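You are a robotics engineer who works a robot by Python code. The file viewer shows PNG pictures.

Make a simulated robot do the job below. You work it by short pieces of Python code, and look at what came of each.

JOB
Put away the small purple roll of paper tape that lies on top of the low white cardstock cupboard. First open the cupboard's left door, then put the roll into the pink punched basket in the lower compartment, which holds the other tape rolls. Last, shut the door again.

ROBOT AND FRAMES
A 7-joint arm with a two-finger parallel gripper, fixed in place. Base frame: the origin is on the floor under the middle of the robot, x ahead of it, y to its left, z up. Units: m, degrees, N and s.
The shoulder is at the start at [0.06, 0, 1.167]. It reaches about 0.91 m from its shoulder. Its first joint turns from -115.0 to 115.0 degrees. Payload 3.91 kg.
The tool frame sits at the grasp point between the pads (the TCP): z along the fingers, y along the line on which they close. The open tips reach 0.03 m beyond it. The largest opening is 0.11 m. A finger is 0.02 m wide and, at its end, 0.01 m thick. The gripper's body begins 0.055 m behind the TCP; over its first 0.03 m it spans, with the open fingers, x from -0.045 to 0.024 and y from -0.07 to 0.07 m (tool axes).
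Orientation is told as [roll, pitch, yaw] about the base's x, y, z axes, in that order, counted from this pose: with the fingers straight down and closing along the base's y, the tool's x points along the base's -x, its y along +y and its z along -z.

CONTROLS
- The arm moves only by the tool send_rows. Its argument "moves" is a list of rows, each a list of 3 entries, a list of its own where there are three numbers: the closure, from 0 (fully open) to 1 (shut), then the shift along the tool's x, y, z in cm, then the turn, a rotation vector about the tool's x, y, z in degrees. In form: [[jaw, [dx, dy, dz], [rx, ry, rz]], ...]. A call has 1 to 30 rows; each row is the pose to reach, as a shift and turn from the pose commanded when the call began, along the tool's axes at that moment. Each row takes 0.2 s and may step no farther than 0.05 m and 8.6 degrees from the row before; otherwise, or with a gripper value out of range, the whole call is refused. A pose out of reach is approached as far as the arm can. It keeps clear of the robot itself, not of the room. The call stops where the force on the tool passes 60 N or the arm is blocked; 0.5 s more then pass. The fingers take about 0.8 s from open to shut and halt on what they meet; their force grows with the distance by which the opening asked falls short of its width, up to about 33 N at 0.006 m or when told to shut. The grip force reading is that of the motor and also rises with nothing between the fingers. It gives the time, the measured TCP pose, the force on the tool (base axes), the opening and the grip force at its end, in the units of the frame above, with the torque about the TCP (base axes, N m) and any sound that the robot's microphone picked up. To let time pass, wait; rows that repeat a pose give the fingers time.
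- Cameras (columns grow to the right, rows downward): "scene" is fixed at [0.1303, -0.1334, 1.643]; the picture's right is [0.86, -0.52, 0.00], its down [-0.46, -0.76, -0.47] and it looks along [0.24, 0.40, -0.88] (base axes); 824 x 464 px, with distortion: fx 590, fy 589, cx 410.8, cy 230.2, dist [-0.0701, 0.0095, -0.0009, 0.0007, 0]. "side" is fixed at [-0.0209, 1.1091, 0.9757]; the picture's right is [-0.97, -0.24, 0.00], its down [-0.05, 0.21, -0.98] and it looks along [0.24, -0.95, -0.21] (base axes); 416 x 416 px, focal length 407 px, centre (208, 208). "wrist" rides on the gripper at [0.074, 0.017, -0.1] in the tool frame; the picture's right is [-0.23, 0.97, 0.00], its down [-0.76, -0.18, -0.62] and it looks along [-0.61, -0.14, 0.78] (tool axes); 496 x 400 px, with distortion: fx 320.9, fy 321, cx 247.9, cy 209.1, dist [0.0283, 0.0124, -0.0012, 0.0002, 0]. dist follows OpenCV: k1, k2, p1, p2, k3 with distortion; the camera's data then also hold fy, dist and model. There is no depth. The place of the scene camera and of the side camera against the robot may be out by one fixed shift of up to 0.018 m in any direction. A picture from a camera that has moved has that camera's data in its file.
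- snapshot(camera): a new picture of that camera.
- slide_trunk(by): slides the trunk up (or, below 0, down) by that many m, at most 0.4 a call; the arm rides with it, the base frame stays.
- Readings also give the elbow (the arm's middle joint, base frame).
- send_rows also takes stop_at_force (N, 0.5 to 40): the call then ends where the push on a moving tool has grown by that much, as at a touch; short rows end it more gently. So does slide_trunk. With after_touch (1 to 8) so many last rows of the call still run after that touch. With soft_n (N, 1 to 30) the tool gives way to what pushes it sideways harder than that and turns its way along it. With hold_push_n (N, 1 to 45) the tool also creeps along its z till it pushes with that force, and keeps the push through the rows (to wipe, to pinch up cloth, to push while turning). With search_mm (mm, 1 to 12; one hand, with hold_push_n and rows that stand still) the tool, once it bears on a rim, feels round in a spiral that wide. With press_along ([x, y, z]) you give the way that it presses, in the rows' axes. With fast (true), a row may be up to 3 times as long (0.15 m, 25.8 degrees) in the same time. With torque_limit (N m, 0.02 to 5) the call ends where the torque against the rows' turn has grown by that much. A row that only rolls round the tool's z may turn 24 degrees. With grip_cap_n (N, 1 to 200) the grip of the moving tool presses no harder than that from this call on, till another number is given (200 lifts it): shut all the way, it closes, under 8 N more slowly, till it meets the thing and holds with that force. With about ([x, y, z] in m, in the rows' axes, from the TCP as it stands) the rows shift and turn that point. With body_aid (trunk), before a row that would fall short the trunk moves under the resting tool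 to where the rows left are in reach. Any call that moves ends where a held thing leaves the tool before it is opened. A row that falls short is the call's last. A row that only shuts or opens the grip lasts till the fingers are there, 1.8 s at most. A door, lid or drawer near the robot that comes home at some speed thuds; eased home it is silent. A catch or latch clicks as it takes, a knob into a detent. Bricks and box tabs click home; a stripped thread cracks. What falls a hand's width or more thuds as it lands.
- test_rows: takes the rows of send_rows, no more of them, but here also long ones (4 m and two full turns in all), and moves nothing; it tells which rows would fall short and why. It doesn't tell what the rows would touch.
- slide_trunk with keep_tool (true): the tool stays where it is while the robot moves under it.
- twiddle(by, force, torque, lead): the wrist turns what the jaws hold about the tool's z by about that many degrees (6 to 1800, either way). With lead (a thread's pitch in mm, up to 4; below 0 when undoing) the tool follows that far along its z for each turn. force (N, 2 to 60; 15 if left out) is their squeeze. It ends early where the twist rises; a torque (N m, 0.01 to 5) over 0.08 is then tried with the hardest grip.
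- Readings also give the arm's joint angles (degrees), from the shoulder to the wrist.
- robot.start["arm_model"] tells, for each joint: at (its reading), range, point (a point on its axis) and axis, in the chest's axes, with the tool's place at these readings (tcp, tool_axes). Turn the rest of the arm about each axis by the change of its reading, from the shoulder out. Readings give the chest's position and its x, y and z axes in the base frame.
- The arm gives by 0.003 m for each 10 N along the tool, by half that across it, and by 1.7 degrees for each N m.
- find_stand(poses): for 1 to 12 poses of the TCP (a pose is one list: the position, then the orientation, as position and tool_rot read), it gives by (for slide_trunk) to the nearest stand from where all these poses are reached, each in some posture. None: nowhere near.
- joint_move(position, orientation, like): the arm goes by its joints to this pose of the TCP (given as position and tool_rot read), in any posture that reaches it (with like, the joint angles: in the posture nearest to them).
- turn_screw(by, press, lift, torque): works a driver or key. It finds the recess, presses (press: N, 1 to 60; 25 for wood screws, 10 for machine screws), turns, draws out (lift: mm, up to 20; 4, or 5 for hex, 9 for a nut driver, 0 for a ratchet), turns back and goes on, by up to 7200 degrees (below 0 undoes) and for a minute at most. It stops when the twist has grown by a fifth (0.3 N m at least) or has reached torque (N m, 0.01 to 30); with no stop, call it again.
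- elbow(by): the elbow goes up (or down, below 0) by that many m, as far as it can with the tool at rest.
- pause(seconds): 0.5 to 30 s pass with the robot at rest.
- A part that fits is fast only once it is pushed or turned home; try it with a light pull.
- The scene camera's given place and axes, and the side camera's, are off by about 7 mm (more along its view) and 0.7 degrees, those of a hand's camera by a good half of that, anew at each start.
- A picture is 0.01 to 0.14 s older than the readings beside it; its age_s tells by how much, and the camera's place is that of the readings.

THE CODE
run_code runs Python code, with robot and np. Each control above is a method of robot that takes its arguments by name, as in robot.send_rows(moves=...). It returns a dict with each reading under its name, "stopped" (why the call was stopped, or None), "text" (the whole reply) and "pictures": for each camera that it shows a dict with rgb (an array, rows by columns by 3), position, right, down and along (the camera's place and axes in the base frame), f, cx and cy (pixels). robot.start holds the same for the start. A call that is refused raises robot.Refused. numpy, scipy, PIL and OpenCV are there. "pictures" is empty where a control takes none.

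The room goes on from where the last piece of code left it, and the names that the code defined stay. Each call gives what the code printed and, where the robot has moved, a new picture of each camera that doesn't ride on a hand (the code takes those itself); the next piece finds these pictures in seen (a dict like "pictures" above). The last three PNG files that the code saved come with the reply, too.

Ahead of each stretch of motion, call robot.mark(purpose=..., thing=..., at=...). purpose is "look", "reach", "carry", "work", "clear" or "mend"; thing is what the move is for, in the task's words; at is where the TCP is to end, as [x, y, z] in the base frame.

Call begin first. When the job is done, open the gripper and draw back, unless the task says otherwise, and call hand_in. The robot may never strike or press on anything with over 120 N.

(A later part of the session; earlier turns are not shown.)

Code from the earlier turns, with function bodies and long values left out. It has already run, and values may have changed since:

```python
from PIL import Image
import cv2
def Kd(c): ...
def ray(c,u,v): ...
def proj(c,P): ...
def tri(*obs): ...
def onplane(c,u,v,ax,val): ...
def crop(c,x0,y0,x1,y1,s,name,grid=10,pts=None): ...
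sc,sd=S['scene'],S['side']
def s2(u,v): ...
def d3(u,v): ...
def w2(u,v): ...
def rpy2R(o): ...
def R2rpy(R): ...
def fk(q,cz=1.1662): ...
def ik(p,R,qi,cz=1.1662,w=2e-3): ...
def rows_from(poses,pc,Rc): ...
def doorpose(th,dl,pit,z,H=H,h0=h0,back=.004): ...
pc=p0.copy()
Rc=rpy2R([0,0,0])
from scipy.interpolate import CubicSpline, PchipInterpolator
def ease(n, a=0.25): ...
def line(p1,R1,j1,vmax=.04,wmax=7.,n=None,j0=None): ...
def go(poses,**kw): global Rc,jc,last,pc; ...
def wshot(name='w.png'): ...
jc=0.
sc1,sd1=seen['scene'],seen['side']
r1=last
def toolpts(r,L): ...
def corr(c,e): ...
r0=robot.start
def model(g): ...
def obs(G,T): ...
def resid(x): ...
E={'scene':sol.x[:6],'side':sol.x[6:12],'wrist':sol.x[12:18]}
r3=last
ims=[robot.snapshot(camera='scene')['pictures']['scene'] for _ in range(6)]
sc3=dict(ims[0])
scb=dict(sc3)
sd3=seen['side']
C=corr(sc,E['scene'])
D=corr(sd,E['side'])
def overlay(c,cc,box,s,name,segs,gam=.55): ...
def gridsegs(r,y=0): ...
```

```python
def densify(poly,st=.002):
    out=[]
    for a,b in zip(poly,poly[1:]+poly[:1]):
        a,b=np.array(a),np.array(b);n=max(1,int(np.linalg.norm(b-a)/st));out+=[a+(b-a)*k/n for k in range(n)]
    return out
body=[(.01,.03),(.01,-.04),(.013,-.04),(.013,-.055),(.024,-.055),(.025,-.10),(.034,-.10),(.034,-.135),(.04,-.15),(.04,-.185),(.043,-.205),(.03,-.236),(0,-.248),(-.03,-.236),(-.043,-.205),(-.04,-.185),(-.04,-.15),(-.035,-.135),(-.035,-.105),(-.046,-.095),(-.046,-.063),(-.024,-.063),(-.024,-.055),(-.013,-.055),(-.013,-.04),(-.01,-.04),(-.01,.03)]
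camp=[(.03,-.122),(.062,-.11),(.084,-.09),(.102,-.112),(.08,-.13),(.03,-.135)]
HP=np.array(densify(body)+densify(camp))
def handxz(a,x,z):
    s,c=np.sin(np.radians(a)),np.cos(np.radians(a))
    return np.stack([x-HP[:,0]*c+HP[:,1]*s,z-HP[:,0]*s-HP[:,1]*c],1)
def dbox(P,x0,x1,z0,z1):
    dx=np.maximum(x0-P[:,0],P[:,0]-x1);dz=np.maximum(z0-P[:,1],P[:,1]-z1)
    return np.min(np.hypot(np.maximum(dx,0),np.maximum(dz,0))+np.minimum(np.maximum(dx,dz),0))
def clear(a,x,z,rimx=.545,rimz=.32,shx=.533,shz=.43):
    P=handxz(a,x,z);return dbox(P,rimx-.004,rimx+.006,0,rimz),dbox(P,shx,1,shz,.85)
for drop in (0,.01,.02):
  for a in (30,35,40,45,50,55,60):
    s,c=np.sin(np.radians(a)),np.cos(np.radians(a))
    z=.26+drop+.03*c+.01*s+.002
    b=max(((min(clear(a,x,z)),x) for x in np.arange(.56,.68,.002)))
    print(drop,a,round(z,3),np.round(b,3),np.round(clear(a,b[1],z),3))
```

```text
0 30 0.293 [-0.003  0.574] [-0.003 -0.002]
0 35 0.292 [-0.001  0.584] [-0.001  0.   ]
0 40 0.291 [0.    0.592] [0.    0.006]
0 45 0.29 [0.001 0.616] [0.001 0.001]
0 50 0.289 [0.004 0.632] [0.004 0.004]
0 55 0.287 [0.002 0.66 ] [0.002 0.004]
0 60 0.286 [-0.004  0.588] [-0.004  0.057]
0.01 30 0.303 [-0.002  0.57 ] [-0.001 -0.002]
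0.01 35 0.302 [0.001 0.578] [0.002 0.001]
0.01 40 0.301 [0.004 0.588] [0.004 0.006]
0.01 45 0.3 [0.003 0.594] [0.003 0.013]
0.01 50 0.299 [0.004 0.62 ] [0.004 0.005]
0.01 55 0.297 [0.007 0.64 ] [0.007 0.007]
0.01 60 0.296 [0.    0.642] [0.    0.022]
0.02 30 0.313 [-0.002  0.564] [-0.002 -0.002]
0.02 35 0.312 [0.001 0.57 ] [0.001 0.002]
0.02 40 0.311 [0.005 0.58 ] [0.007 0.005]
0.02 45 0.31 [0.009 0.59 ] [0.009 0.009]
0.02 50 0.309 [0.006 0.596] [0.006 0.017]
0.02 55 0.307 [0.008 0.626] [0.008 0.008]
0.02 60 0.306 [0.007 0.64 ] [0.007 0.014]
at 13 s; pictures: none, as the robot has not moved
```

```python
def curve(wps,vmax=.04,wmax=6.5,n=None,a=.22):
    # wps: (jaw, pos, rpy) after the present commanded pose
    A=np.array([np.r_[jc,pc,R2rpy(Rc)]]+[np.r_[j,p,o] for j,p,o in wps])
    d=np.maximum(np.linalg.norm(np.diff(A[:,1:4],axis=0),axis=1)/vmax,np.linalg.norm(np.diff(A[:,4:],axis=0),axis=1)/wmax)
    t=np.r_[0,np.cumsum(d)];f=PchipInterpolator(t,A)
    tt=np.linspace(0,t[-1],400);B=f(tt)
    dd=np.maximum(np.linalg.norm(np.diff(B[:,1:4],axis=0),axis=1)/vmax,np.linalg.norm(np.diff(B[:,4:],axis=0),axis=1)/wmax)
    u=np.r_[0,np.cumsum(dd+1e-9)]
    n=n or int(np.ceil(u[-1]/(1-a)))
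    return [(b[0],b[1:4],rpy2R(b[4:])) for b in f(np.interp(ease(n,a)*u[-1],u,tt))]
def sim(P,every=3):
    q=np.array(last['joint angles']);cz=last['chest position'][2]
    for i,(j,p,R) in enumerate(P):
        q,e,a=ik(p,R,q,cz)
        if i%every==every-1 or i==len(P)-1: print(i,round(j,2),p.round(3),R2rpy(R).round(0),q.round(0),round(e,4),'elbow',fk(q,cz)[2][3].round(2))
def ok(P):
    t=robot.test_rows(moves=rows_from(P,pc,Rc))['text'];print(len(P),t);return 'every row' in t
door_open_pose=(np.array(r3['position']),rpy2R(r3['tool_rot']))
jc=.62
P=[(.62,pc,Rc)]+curve([(.62,[.155,.495,.78],[0,-35,-88]),(.55,[.185,.475,.90],[0,-36,-72]),(.45,[.31,.32,.955],[0,-42,-32]),(.36,[.462,.1685,.925],[0,-48,0])])
sim(P)
if ok(P):
    robot.mark(purpose='clear',thing="handle of the cupboard's left door",at=pc.tolist())
    go(P[:1])
    robot.mark(purpose='reach',thing="small purple roll of paper tape",at=[.516,.1685,.885])
    go(P[1:]);W4=wshot();r4=last
```

```text
2 0.62 [0.154 0.475 0.713] [  0. -35. -88.] [-70.  95.  27.  51. 143. -76.   7.] 0.0 elbow [0.17 0.37 1.1 ]
5 0.62 [0.156 0.495 0.79 ] [  0. -35. -88.] [-69.  87.  28.  56. 145. -80.   8.] 0.0 elbow [0.18 0.37 1.16]
8 0.56 [0.182 0.478 0.895] [  0. -36. -74.] [-66.  72.  29.  73. 140. -81.   1.] 0.0 elbow [0.2  0.35 1.26]
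11 0.5 [0.231 0.422 0.936] [ -0. -38. -55.] [-61.  61.  29.  93. 129. -75.  -8.] 0.0 elbow [0.22 0.32 1.33]
14 0.46 [0.293 0.34  0.954] [ -0. -41. -37.] [-55.  52.  25. 115. 111. -65. -10.] 0.0 elbow [0.24 0.27 1.38]
17 0.41 [0.368 0.259 0.95 ] [  0. -44. -18.] [-46.  48.  18. 133.  79. -57.  -4.] 0.0 elbow [0.27 0.23 1.4 ]
20 0.37 [0.438 0.191 0.934] [ -0. -47.  -4.] [-32.  51.  11. 140.  44. -61.   1.] 0.0 elbow [0.33 0.18 1.38]
23 0.36 [0.462 0.168 0.925] [  0. -48.   0.] [-26.  53.   9. 140.  32. -62.   1.] 0.0 elbow [0.36 0.15 1.37]
24 every row is in reach
time_s: 14.2
position: [0.1548, 0.4684, 0.6997]
tool_rot: [0.1, -35.5, -88.0]
wrist_force: [0.2, -0.3, 0.0]
mean force: [-0.1, 0.15, 0.59]
torque: [0.01, 0.0, 0.03]
width: 0.0418
finger_force: 0.1
joint angles: [-70.1, 96.7, 26.5, 50.9, 143.0, -75.3, 7.0]
elbow: [0.173, 0.3667, 1.0898]
joints allow a turn about the tool's z of: [170.0, -150.0]
trunk travel left (down, up): [-0.751, 0.239]
chest position: [0.0002, -0.0002, 1.1666]
chest axes: [[1.0, -0.0004, -0.0001], [0.0004, 1.0, -0.0001], [0.0001, 0.0001, 1.0]]
time_s: 20.0
position: [0.4626, 0.1706, 0.9235]
tool_rot: [-0.1, -48.1, 0.1]
wrist_force: [0.5, -0.3, 1.1]
torque: [0.01, -0.02, 0.03]
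width: 0.0688
finger_force: 0.1
joint angles: [-25.7, 53.0, 9.7, 139.5, 32.4, -62.4, -0.2]
elbow: [0.3556, 0.1495, 1.373]
joints allow a turn about the tool's z of: [250.0, -290.0]
trunk travel left (down, up): [-0.751, 0.239]
chest position: [0.0004, -0.0002, 1.1668]
chest axes: [[1.0, -0.0006, -0.0003], [0.0006, 1.0, -0.0001], [0.0003, 0.0001, 1.0]]
at 20 s; pictures: scene, side, w.png
```

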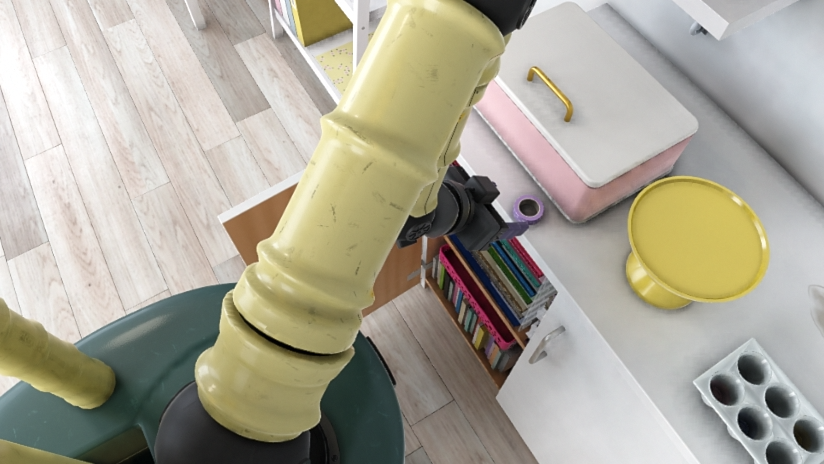

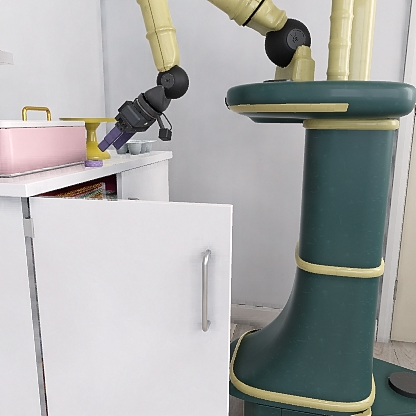

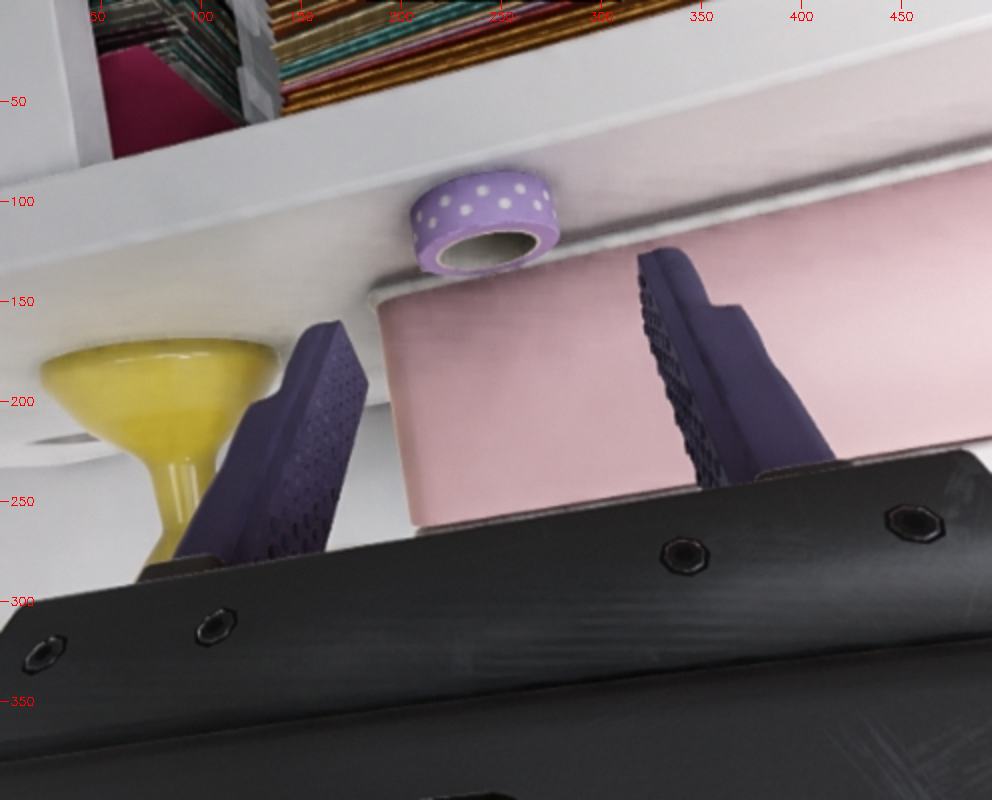

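```python
sc4,sd4=seen['scene'],seen['side']
Wc=corr(W4,E['wrist'])
print(tri((C,528.7,207.3),(D,93.4,160.2),(Wc,243.5,124.8)))
print(tri((C,528.7,207.3),(Wc,243.5,124.8)))
def circ(c,r,n=24): return [np.array(c)+[r*np.cos(t),r*np.sin(t),0] for t in np.linspace(0,2*np.pi,n,endpoint=False)]
RP=circ([.5305,.1685,.8705],.023)+circ([.5305,.1685,.8554],.023)
tl=toolpts(r4,[[sx*.01,sy*.0344,.03] for sy in(-1,1) for sx in(-1,1)])
crop(W4,150,65,340,200,6,'a.png',pts=proj(Wc,np.r_[RP,tl]))
crop(sd4,75,115,145,180,14,'b.png',pts=proj(D,np.r_[RP,tl]))
crop(sc4,480,180,560,250,12,'c.png',pts=proj(C,np.r_[RP,tl]))
```

```text
(array([0.5302, 0.1678, 0.8709]), [0.0008, 0.0013, 0.001])
(array([0.5299, 0.1678, 0.8722]), [0.0004, 0.0004])
at 20 s; pictures: a.png, b.png, c.png
```

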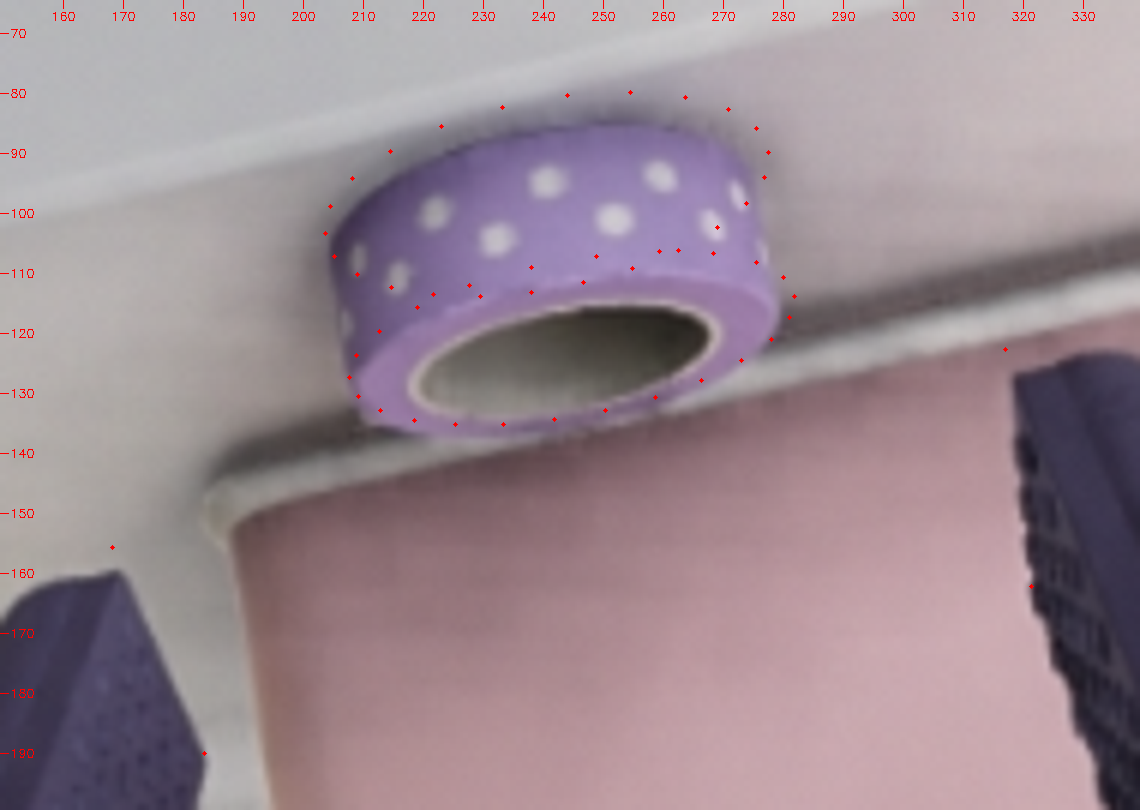

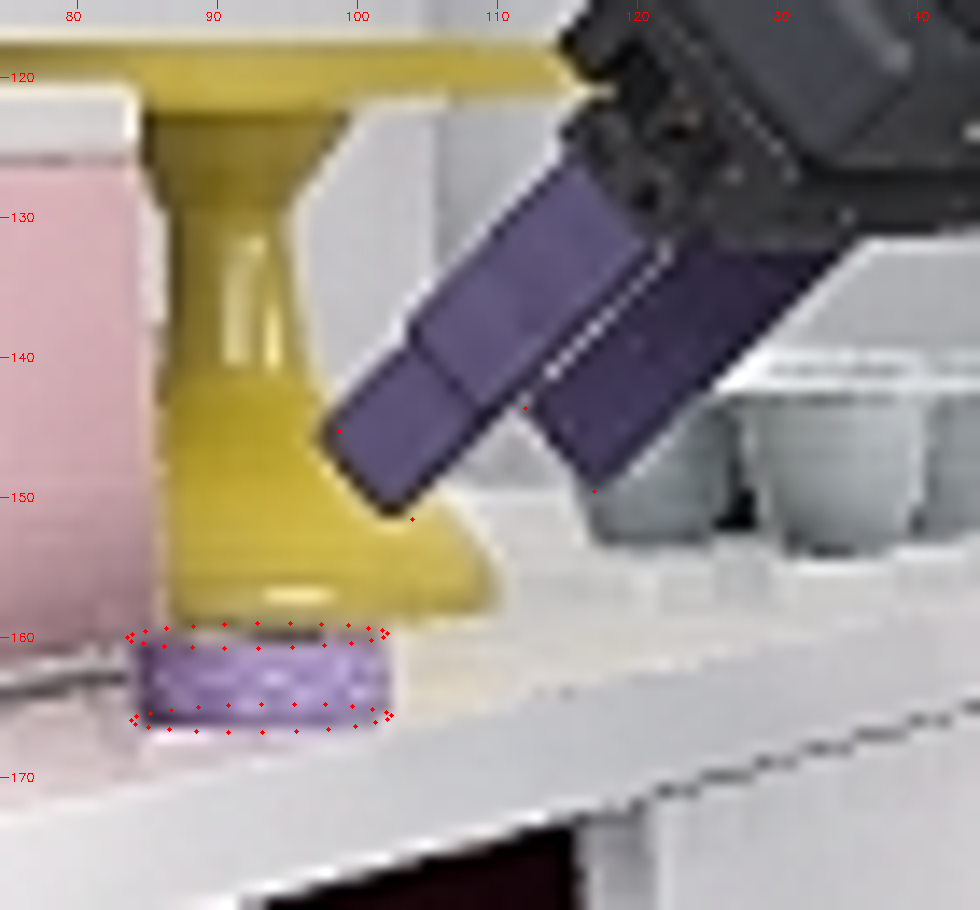

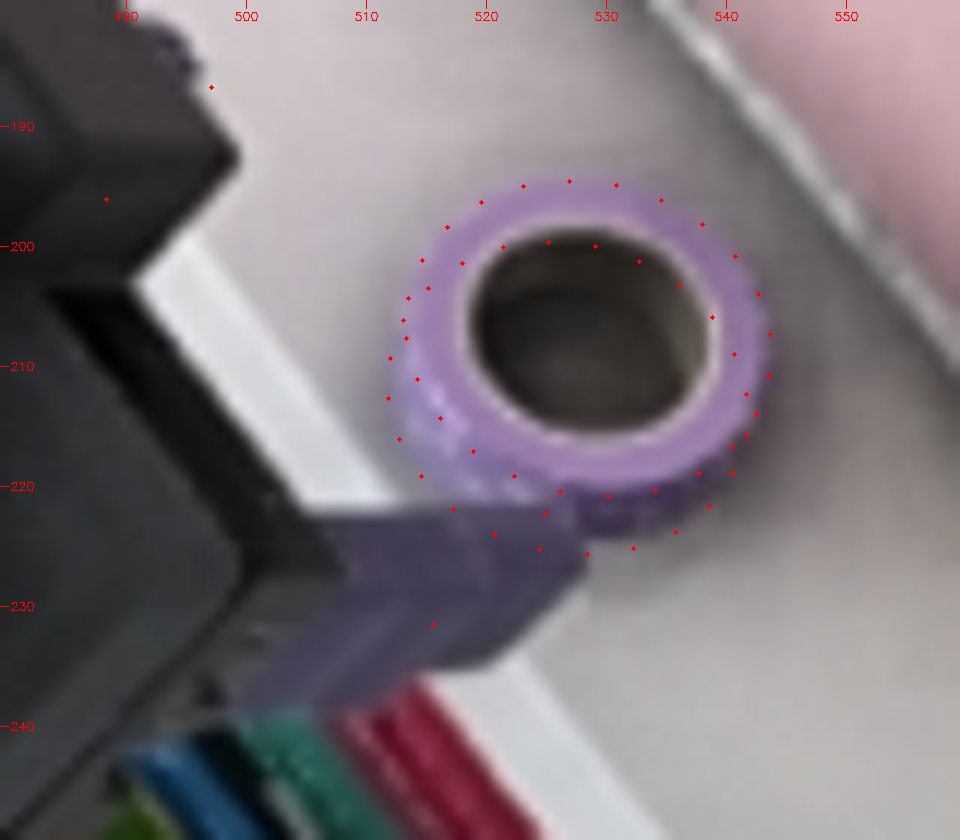

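```python
pr=np.array([.5155,.167,.8865]);Rr=rpy2R([0,-48,0])
P=line(pr,Rr,.38,n=7)
robot.mark(purpose='reach',thing="small purple roll of paper tape",at=pr.tolist())
r=go(P)
if not r['stopped'] and np.linalg.norm(r['wrist_force'])<5 and r['position'][2]<.888:
    go([(1,pr,Rr)],grip_cap_n=15)
W5=wshot();r5=last
```

```text
time_s: 22.6
position: [0.5167, 0.1667, 0.8881]
tool_rot: [0.0, -48.1, 0.0]
wrist_force: [-0.2, -0.2, -0.1]
torque: [0.04, -0.01, 0.01]
width: 0.0688
finger_force: 0.1
joint angles: [-22.6, 58.7, 7.2, 129.4, 28.2, -57.8, -2.4]
elbow: [0.3848, 0.1403, 1.3366]
joints allow a turn about the tool's z of: [250.0, -270.0]
trunk travel left (down, up): [-0.751, 0.239]
chest position: [0.0004, -0.0003, 1.1669]
chest axes: [[1.0, 0.0002, -0.0002], [-0.0002, 1.0, -0.0001], [0.0002, 0.0001, 1.0]]
at 23 s; pictures: scene, side, w.png
```

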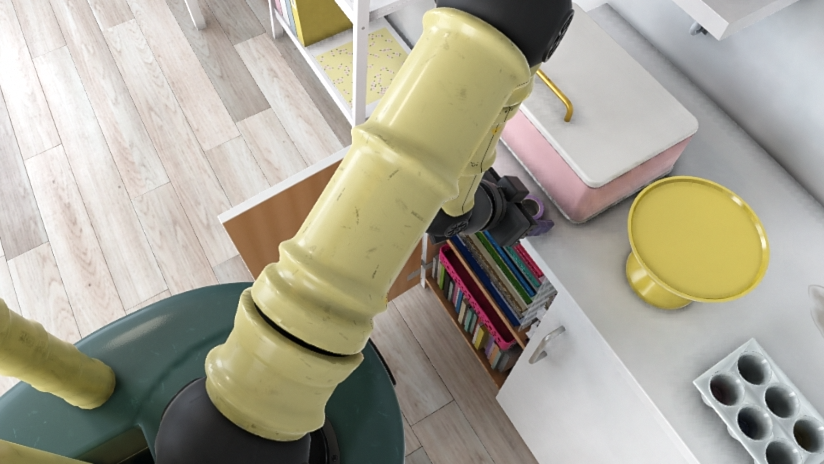

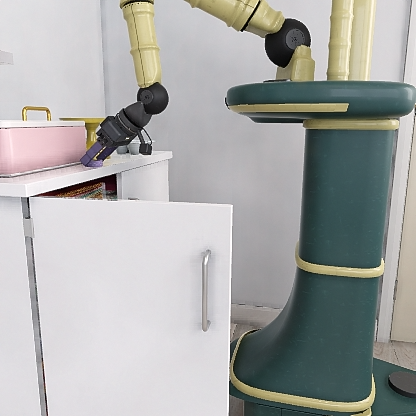

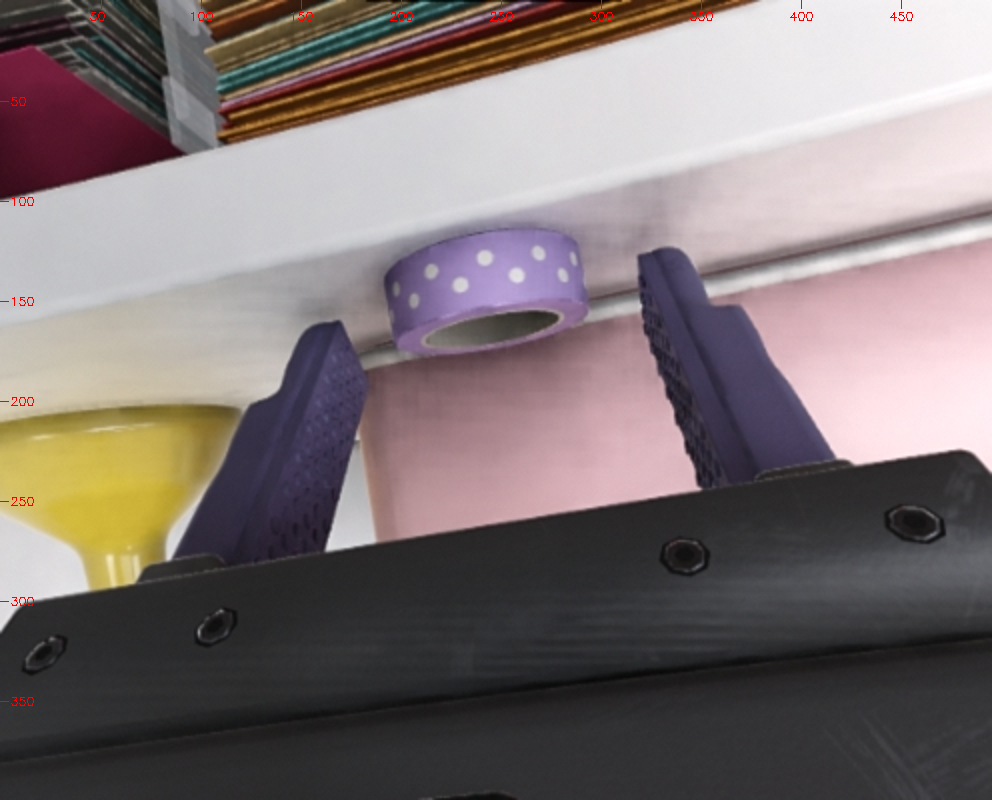

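```python
pr2=pr+[0,0,-.002]
robot.mark(purpose='reach',thing="small purple roll of paper tape",at=pr2.tolist())
go([(.46,pr2,Rr),(1,pr2,Rr)],grip_cap_n=15)
W6=wshot();r6=last
crop(robot.snapshot(camera='side')['pictures']['side'],70,125,130,180,14,'b.png')
```

```text
time_s: 25.0
position: [0.5151, 0.1665, 0.8857]
tool_rot: [0.0, -48.1, -0.1]
wrist_force: [0.7, 1.4, 4.2]
torque: [0.04, 0.02, -0.02]
width: 0.0434
finger_force: 12.8
joint angles: [-22.7, 59.0, 7.2, 129.1, 28.3, -58.0, -2.3]
elbow: [0.3814, 0.1396, 1.3364]
joints allow a turn about the tool's z of: [250.0, -270.0]
trunk travel left (down, up): [-0.751, 0.239]
chest position: [0.0002, -0.0003, 1.1669]
chest axes: [[1.0, -0.0001, 0.0001], [0.0001, 1.0, -0.0001], [-0.0001, 0.0001, 1.0]]
at 25 s; pictures: scene, side, w.png, b.png
```

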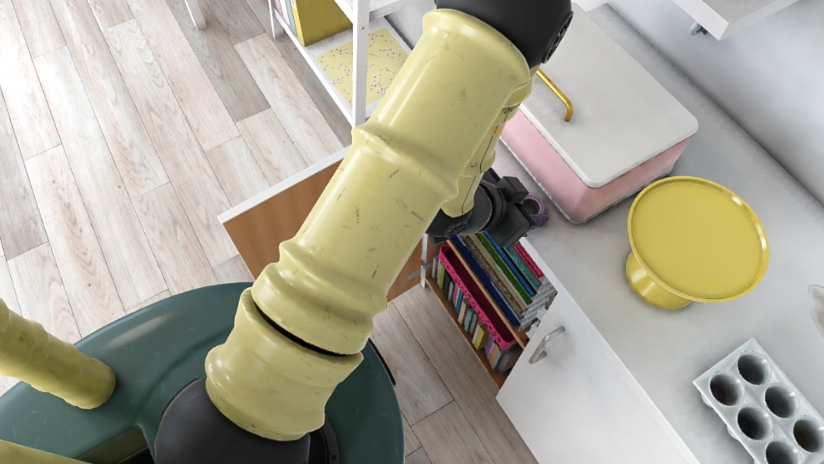

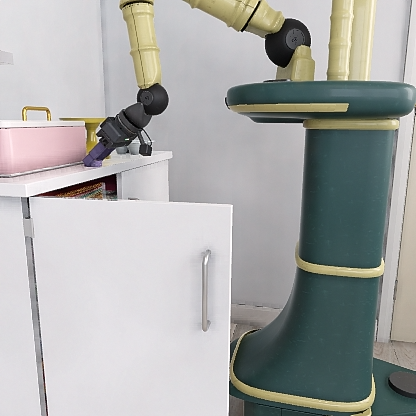

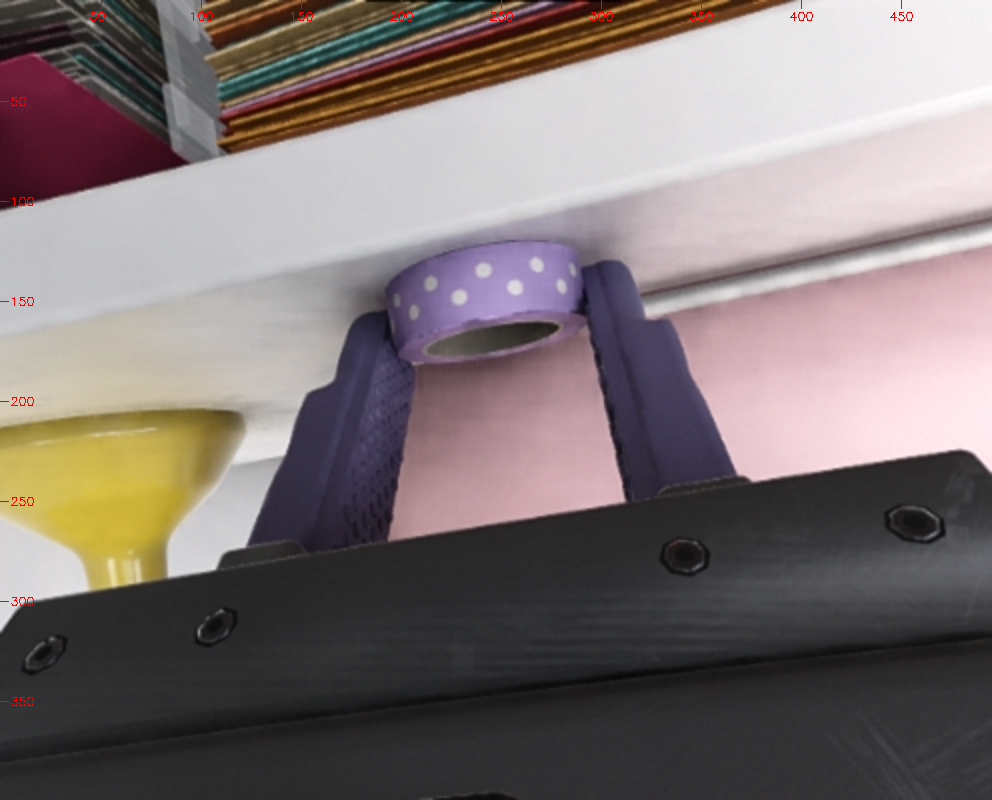

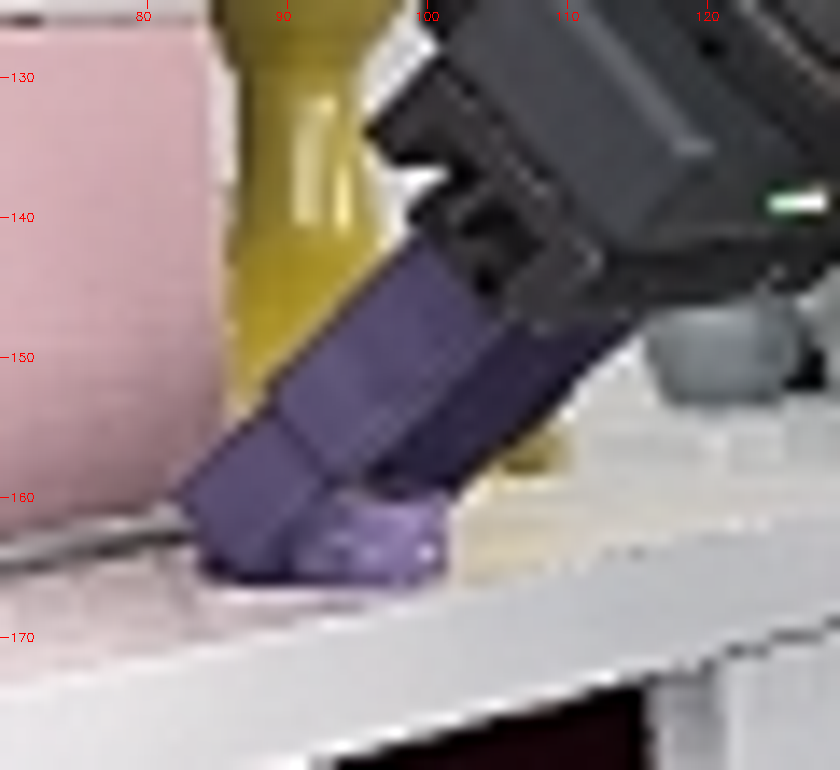

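```python
P=curve([(1,[.508,.169,.908],[0,-48,0]),(1,[.46,.205,.912],[0,-48,0]),(1,[.43,.24,.87],[0,-48,0])],vmax=.025)
sim(P)
if ok(P):
    robot.mark(purpose='carry',thing="small purple roll of paper tape",at=[.43,.24,.47])
    r=go(P)
    if not r['stopped'] and .04<r['width']<.047:
        r=robot.slide_trunk(by=-.4);print(r['text']);last=r;pc=pc+[0,0,-.4]
W7=wshot();r7=last
```

```text
2 1.0 [0.486 0.183 0.911] [  0. -48.   0.] [-26.  55.   9. 134.  33. -59.  -2.] 0.0 elbow [0.36 0.15 1.36]
5 1.0 [0.439 0.227 0.892] [  0. -48.   0.] [-34.  59.  12. 134.  42. -64.   0.] 0.0 elbow [0.35 0.2  1.34]
7 1.0 [0.43 0.24 0.87] [  0. -48.   0.] [-36.  63.  13. 132.  43. -66.   1.] 0.0 elbow [0.35 0.22 1.31]
8 every row is in reach
time_s: 27.8
position: [0.4338, 0.2378, 0.8708]
tool_rot: [-0.1, -47.9, 0.0]
wrist_force: [-0.1, 0.1, 0.2]
torque: [0.0, 0.02, 0.01]
width: 0.0434
finger_force: 12.9
joint angles: [-35.2, 62.5, 13.3, 131.8, 42.8, -65.9, 0.5]
elbow: [0.3523, 0.2166, 1.3134]
joints allow a turn about the tool's z of: [240.0, -300.0]
trunk travel left (down, up): [-0.751, 0.239]
chest position: [0.0006, -0.0004, 1.1661]
chest axes: [[1.0, 0.0006, -0.0004], [-0.0006, 1.0, 0.0], [0.0004, 0.0, 1.0]]
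time_s: 33.4
position: [0.433, 0.2376, 0.4713]
tool_rot: [-0.1, -47.9, 0.1]
wrist_force: [-0.1, 0.5, -0.3]
torque: [0.0, 0.0, 0.0]
width: 0.0434
finger_force: 12.7
joint angles: [-35.3, 62.8, 13.4, 131.8, 42.8, -66.2, 0.6]
elbow: [0.3516, 0.2165, 0.9148]
trunk travel left (down, up): [-0.351, 0.639]
chest position: [-0.0001, -0.0007, 0.7682]
chest axes: [[1.0, -0.0002, -0.0002], [0.0002, 1.0, -0.0001], [0.0002, 0.0001, 1.0]]
at 33 s; pictures: scene, side, w.png
```

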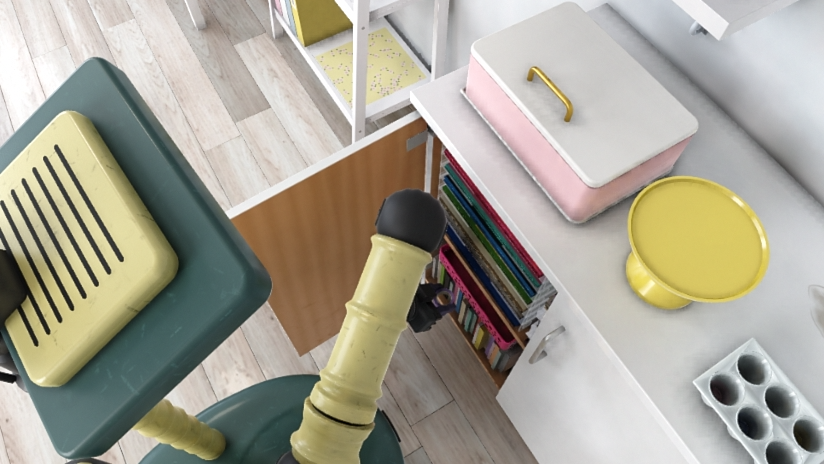

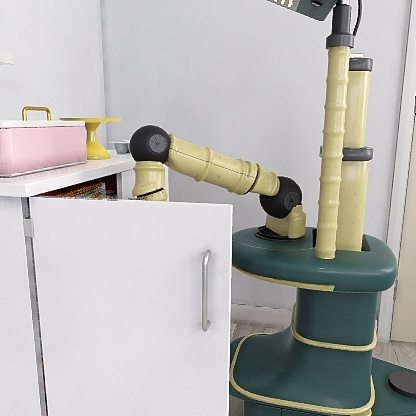

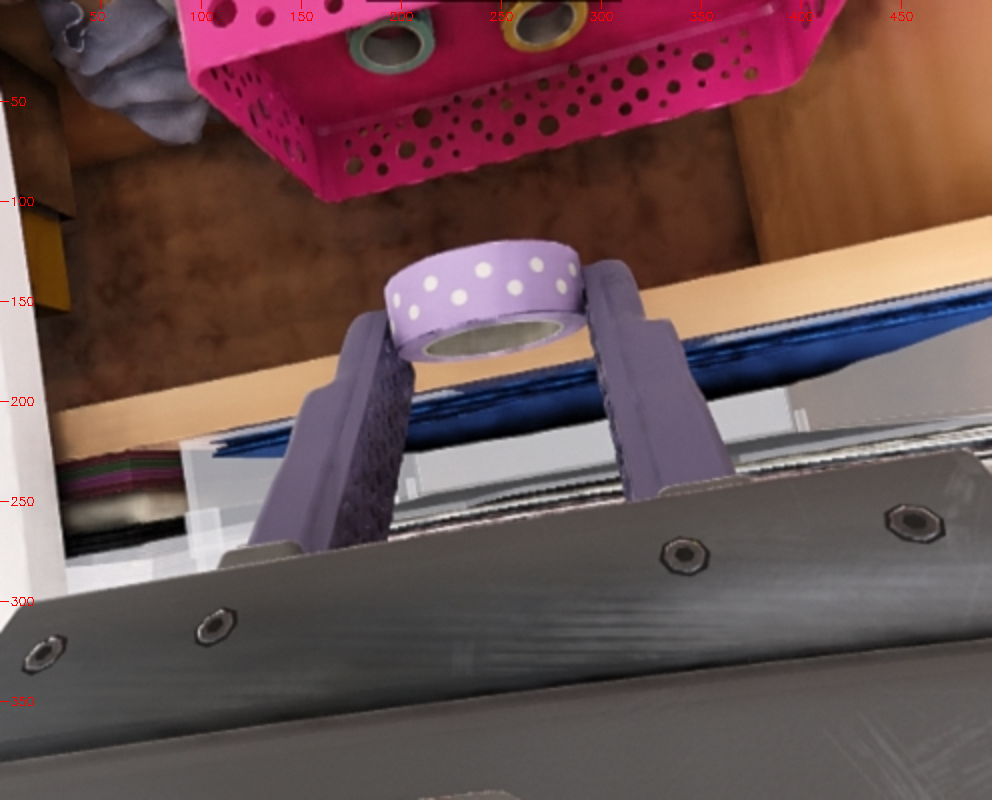

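```python
W7c=corr(W7,E['wrist'])
def yline(*obs):
    # line parallel to y: intersect rays in the x-z plane
    A=[];b=[]
    for c,u,v in obs:
        o,w=ray(c,u,v);n=np.array([-w[2],w[0]]);n/=np.linalg.norm(n);A.append(n);b.append(n@o[[0,2]])
    A=np.array(A);b=np.array(b);x=np.linalg.lstsq(A,b,rcond=None)[0];return x,(A@x-b).round(4)
crop(W7,80,0,260,110,7,'a.png')
crop(W7,240,0,440,110,7,'b.png')
crop(W7,0,90,496,260,3,'c.png',grid=20)
print('shelf under',yline((C,430.5,219.5),(C,522.5,349),(W7c,25,207),(W7c,495,107)))
print('shelf top',yline((C,431.5,215),(C,524.5,346),(W7c,28,232),(W7c,495,138)))
print('rim front',yline((C,443,256),(C,503,340),(W7c,105,32),(W7c,210,5)))
```

```text
shelf under (array([0.5342, 0.4319]), array([ 0.0009, -0.0009, -0.0001,  0.0001]))
shelf top (array([0.5356, 0.4515]), array([ 0.0005, -0.0005, -0.0005,  0.0005]))
rim front (array([0.5497, 0.298 ]), array([ 0.0019, -0.0019,  0.0009, -0.0009]))
at 33 s; pictures: a.png, b.png, c.png
```

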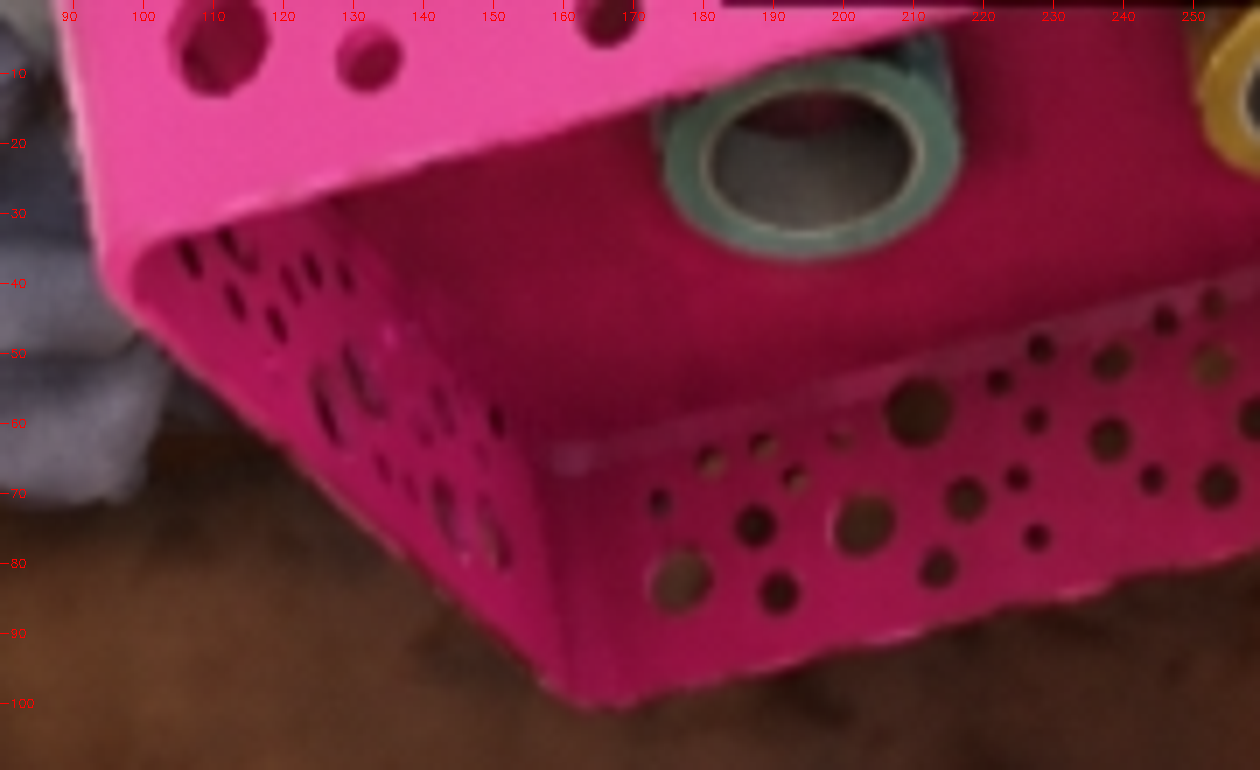

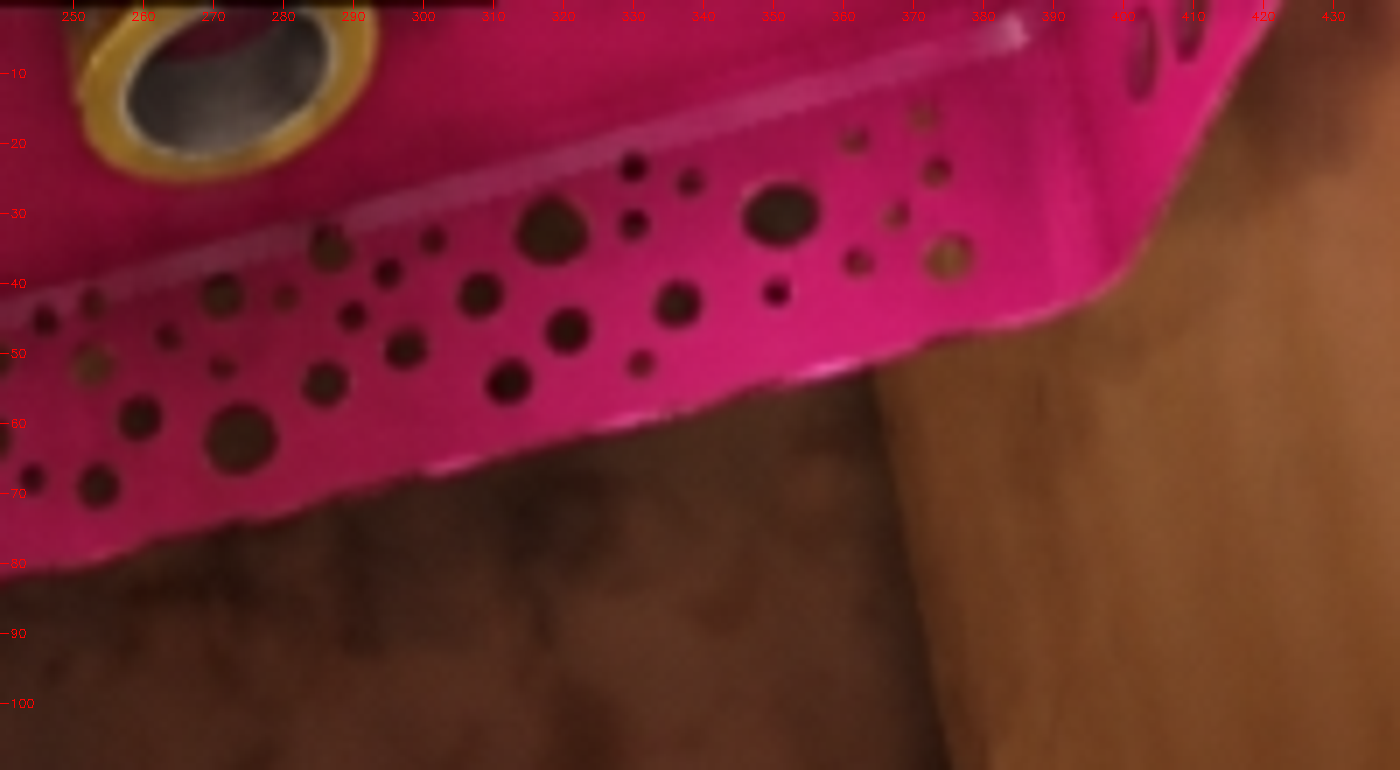

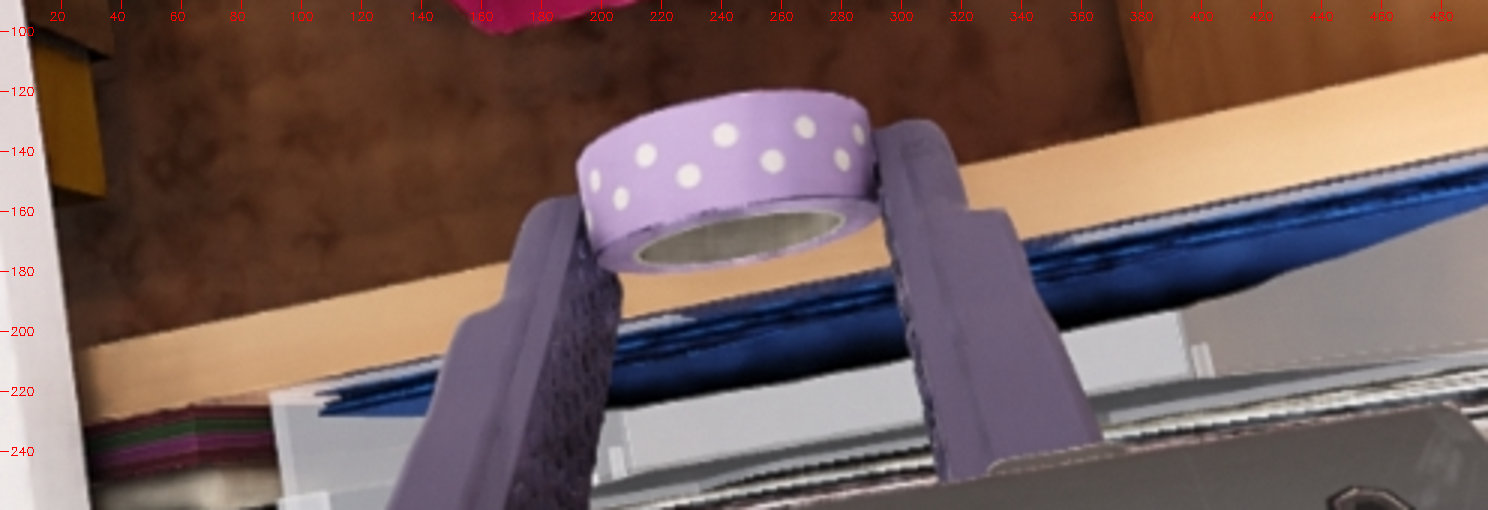

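```python
print('rim front',yline((C,446,261),(C,500.5,336.5),(W7c,105,32.5),(W7c,210,3.5)))
zr=.299
print('rim',[onplane(W7c,*uv,2,zr).round(3) for uv in[(105,32.5),(210,3.5),(97,43),(130,71),(159,98),(170,100),(250,80.5),(385,45),(402,36),(422,1)]])
print('rim scene',[onplane(C,*uv,2,zr).round(3) for uv in[(446,261),(500.5,336.5),(443,252),(446,247),(513,338)]])
xb=onplane(W7c,250,80.5,2,zr)[0]
for dx in(0,.004,.008,.012): print('back floor',dx,onplane(W7c,240,42,0,xb-dx),onplane(W7c,160,62,0,xb-dx),onplane(W7c,385,2,0,xb-dx))
for z in(.255,.265,.275):
    print(z,'green',[onplane(W7c,*uv,2,z).round(3) for uv in[(195.5,22.5),(174.5,24),(216.5,21)]],'yellow',[onplane(W7c,*uv,2,z).round(3) for uv in[(272,10.5),(251.5,15),(293,5)]])
print('scene sees floor to',[onplane(C,*uv,2,.25).round(3) for uv in[(450,249),(480,291),(512,337)]])
print('basket bottom',[onplane(C,*uv,0,x).round(3) for x in(.55,.555) for uv in[(439.5,260),(501,349)]])
def clr(a,x,z): return clear(a,x,z,rimx=.549,rimz=.301,shx=.533,shz=.431)
for zf in (.245,.25,.26):
  for a in (42,45,48,52,55):
    s,c=np.sin(np.radians(a)),np.cos(np.radians(a))
    z=zf+.03*c+.01*s+.002
    b=max(((min(clr(a,x,z)),x) for x in np.arange(.56,.68,.002)))
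    print(zf,a,round(z,3),np.round(b,3),[np.round(clr(a,x,z),3).tolist() for x in(.59,.60,.61,.62,.63)])
```

```text
rim front (array([0.5491, 0.298 ]), array([ 0.0023, -0.0023,  0.0003, -0.0002]))
rim [array([0.547, 0.13 , 0.299]), array([0.548, 0.221, 0.299]), array([0.557, 0.116, 0.299]), array([0.608, 0.117, 0.299]), array([0.678, 0.117, 0.299]), array([0.69 , 0.126, 0.299]), array([0.691, 0.231, 0.299]), array([0.689, 0.39 , 0.299]), array([0.679, 0.405, 0.299]), array([0.624, 0.406, 0.299])]
rim scene [array([0.546, 0.367, 0.299]), array([0.551, 0.135, 0.299]), array([0.553, 0.392, 0.299]), array([0.567, 0.4  , 0.299]), array([0.574, 0.117, 0.299])]
back floor 0 [0.6907 0.2274 0.2486] [0.6907 0.1212 0.2469] [0.6907 0.3994 0.2496]
back floor 0.004 [0.6867 0.2277 0.251 ] [0.6867 0.1226 0.2493] [0.6867 0.3979 0.252 ]
back floor 0.008 [0.6827 0.228  0.2534] [0.6827 0.124  0.2518] [0.6827 0.3964 0.2544]
back floor 0.012 [0.6787 0.2284 0.2559] [0.6787 0.1254 0.2542] [0.6787 0.395  0.2569]
0.255 green [array([0.626, 0.19 , 0.255]), array([0.62 , 0.169, 0.255]), array([0.633, 0.211, 0.255])] yellow [array([0.641, 0.271, 0.255]), array([0.639, 0.249, 0.255]), array([0.642, 0.293, 0.255])]
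0.265 green [array([0.612, 0.193, 0.265]), array([0.606, 0.173, 0.265]), array([0.619, 0.213, 0.265])] yellow [array([0.626, 0.27 , 0.265]), array([0.624, 0.249, 0.265]), array([0.627, 0.292, 0.265])]
0.275 green [array([0.598, 0.196, 0.275]), array([0.592, 0.177, 0.275]), array([0.604, 0.215, 0.275])] yellow [array([0.612, 0.27 , 0.275]), array([0.61 , 0.25 , 0.275]), array([0.613, 0.29 , 0.275])]
scene sees floor to [array([0.589, 0.409, 0.25 ]), array([0.59, 0.27, 0.25]), array([0.589, 0.129, 0.25 ])]
basket bottom [array([0.55 , 0.399, 0.244]), array([0.55 , 0.119, 0.247]), array([0.555, 0.405, 0.226]), array([0.555, 0.122, 0.23 ])]
0.245 42 0.276 [0.003 0.614] [[-0.002, 0.021], [-0.0, 0.014], [0.0, 0.007], [0.007, -0.0], [0.015, -0.006]]
0.245 45 0.275 [0.006 0.624] [[-0.004, 0.03], [-0.001, 0.023], [-0.002, 0.016], [0.004, 0.009], [0.01, 0.002]]
0.245 48 0.275 [0.009 0.634] [[-0.005, 0.038], [-0.002, 0.031], [-0.005, 0.025], [0.0, 0.018], [0.006, 0.011]]
0.245 52 0.273 [0.007 0.644] [[-0.005, 0.05], [-0.005, 0.043], [-0.005, 0.037], [-0.004, 0.031], [0.0, 0.025]]
0.245 55 0.272 [0.004 0.662] [[-0.005, 0.059], [-0.004, 0.052], [-0.004, 0.046], [-0.004, 0.04], [-0.003, 0.034]]
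0.25 42 0.281 [0.005 0.598] [[0.001, 0.018], [0.005, 0.011], [0.005, 0.003], [0.011, -0.003], [0.018, -0.008]]
0.25 45 0.28 [0.006 0.618] [[-0.002, 0.026], [0.001, 0.019], [0.001, 0.012], [0.007, 0.005], [0.014, -0.001]]
0.25 48 0.28 [0.009 0.628] [[-0.003, 0.035], [0.0, 0.028], [-0.002, 0.021], [0.003, 0.014], [0.01, 0.008]]
0.25 52 0.278 [0.012 0.644] [[-0.005, 0.047], [-0.002, 0.039], [-0.005, 0.033], [-0.001, 0.027], [0.004, 0.021]]
0.25 55 0.277 [0.007 0.66 ] [[-0.005, 0.055], [-0.004, 0.048], [-0.004, 0.042], [-0.004, 0.036], [-0.0, 0.03]]
0.26 42 0.291 [0.011 0.592] [[0.009, 0.013], [0.014, 0.004], [0.015, -0.002], [0.018, -0.007], [0.025, -0.013]]
0.26 45 0.29 [0.011 0.6  ] [[0.007, 0.021], [0.011, 0.013], [0.011, 0.005], [0.014, -0.001], [0.021, -0.006]]
0.26 48 0.29 [0.009 0.616] [[0.005, 0.03], [0.008, 0.021], [0.007, 0.014], [0.011, 0.007], [0.017, 0.0]]
0.26 52 0.288 [0.012 0.63 ] [[0.002, 0.041], [0.004, 0.033], [0.002, 0.025], [0.006, 0.019], [0.012, 0.013]]
0.26 55 0.287 [0.014 0.642] [[-0.001, 0.049], [0.002, 0.041], [-0.002, 0.034], [0.002, 0.028], [0.008, 0.022]]
at 33 s; pictures: none, as the robot has not moved
```

```python
P=line(np.array([.45,.30,.415]),rpy2R([0,-48,0]),1,vmax=.025)
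sim(P)
if ok(P):
    robot.mark(purpose='carry',thing="small purple roll of paper tape",at=[.45,.30,.415])
    go(P)
W8=wshot();r8=last
```

```text
2 1.0 [0.443 0.278 0.435] [  0. -48.   0.] [-38.  68.  14. 122.  46. -64.  -3.] 0.0 elbow [0.35 0.24 0.88]
4 1.0 [0.45  0.3   0.415] [  0. -48.   0.] [-40.  71.  14. 116.  48. -62.  -5.] 0.0 elbow [0.35 0.25 0.86]
5 every row is in reach
time_s: 35.6
position: [0.4484, 0.3011, 0.4175]
tool_rot: [-0.1, -47.9, 0.1]
wrist_force: [0.4, -0.6, -0.1]
torque: [0.0, 0.0, 0.01]
width: 0.0434
finger_force: 12.9
joint angles: [-39.9, 70.9, 13.8, 116.4, 48.3, -62.0, -5.0]
elbow: [0.3448, 0.2522, 0.8601]
joints allow a turn about the tool's z of: [240.0, -310.0]
trunk travel left (down, up): [-0.351, 0.639]
chest position: [-0.0001, -0.0007, 0.7682]
chest axes: [[1.0, 0.0002, -0.0002], [-0.0002, 1.0, -0.0001], [0.0002, 0.0001, 1.0]]
at 36 s; pictures: scene, side, w.png
```

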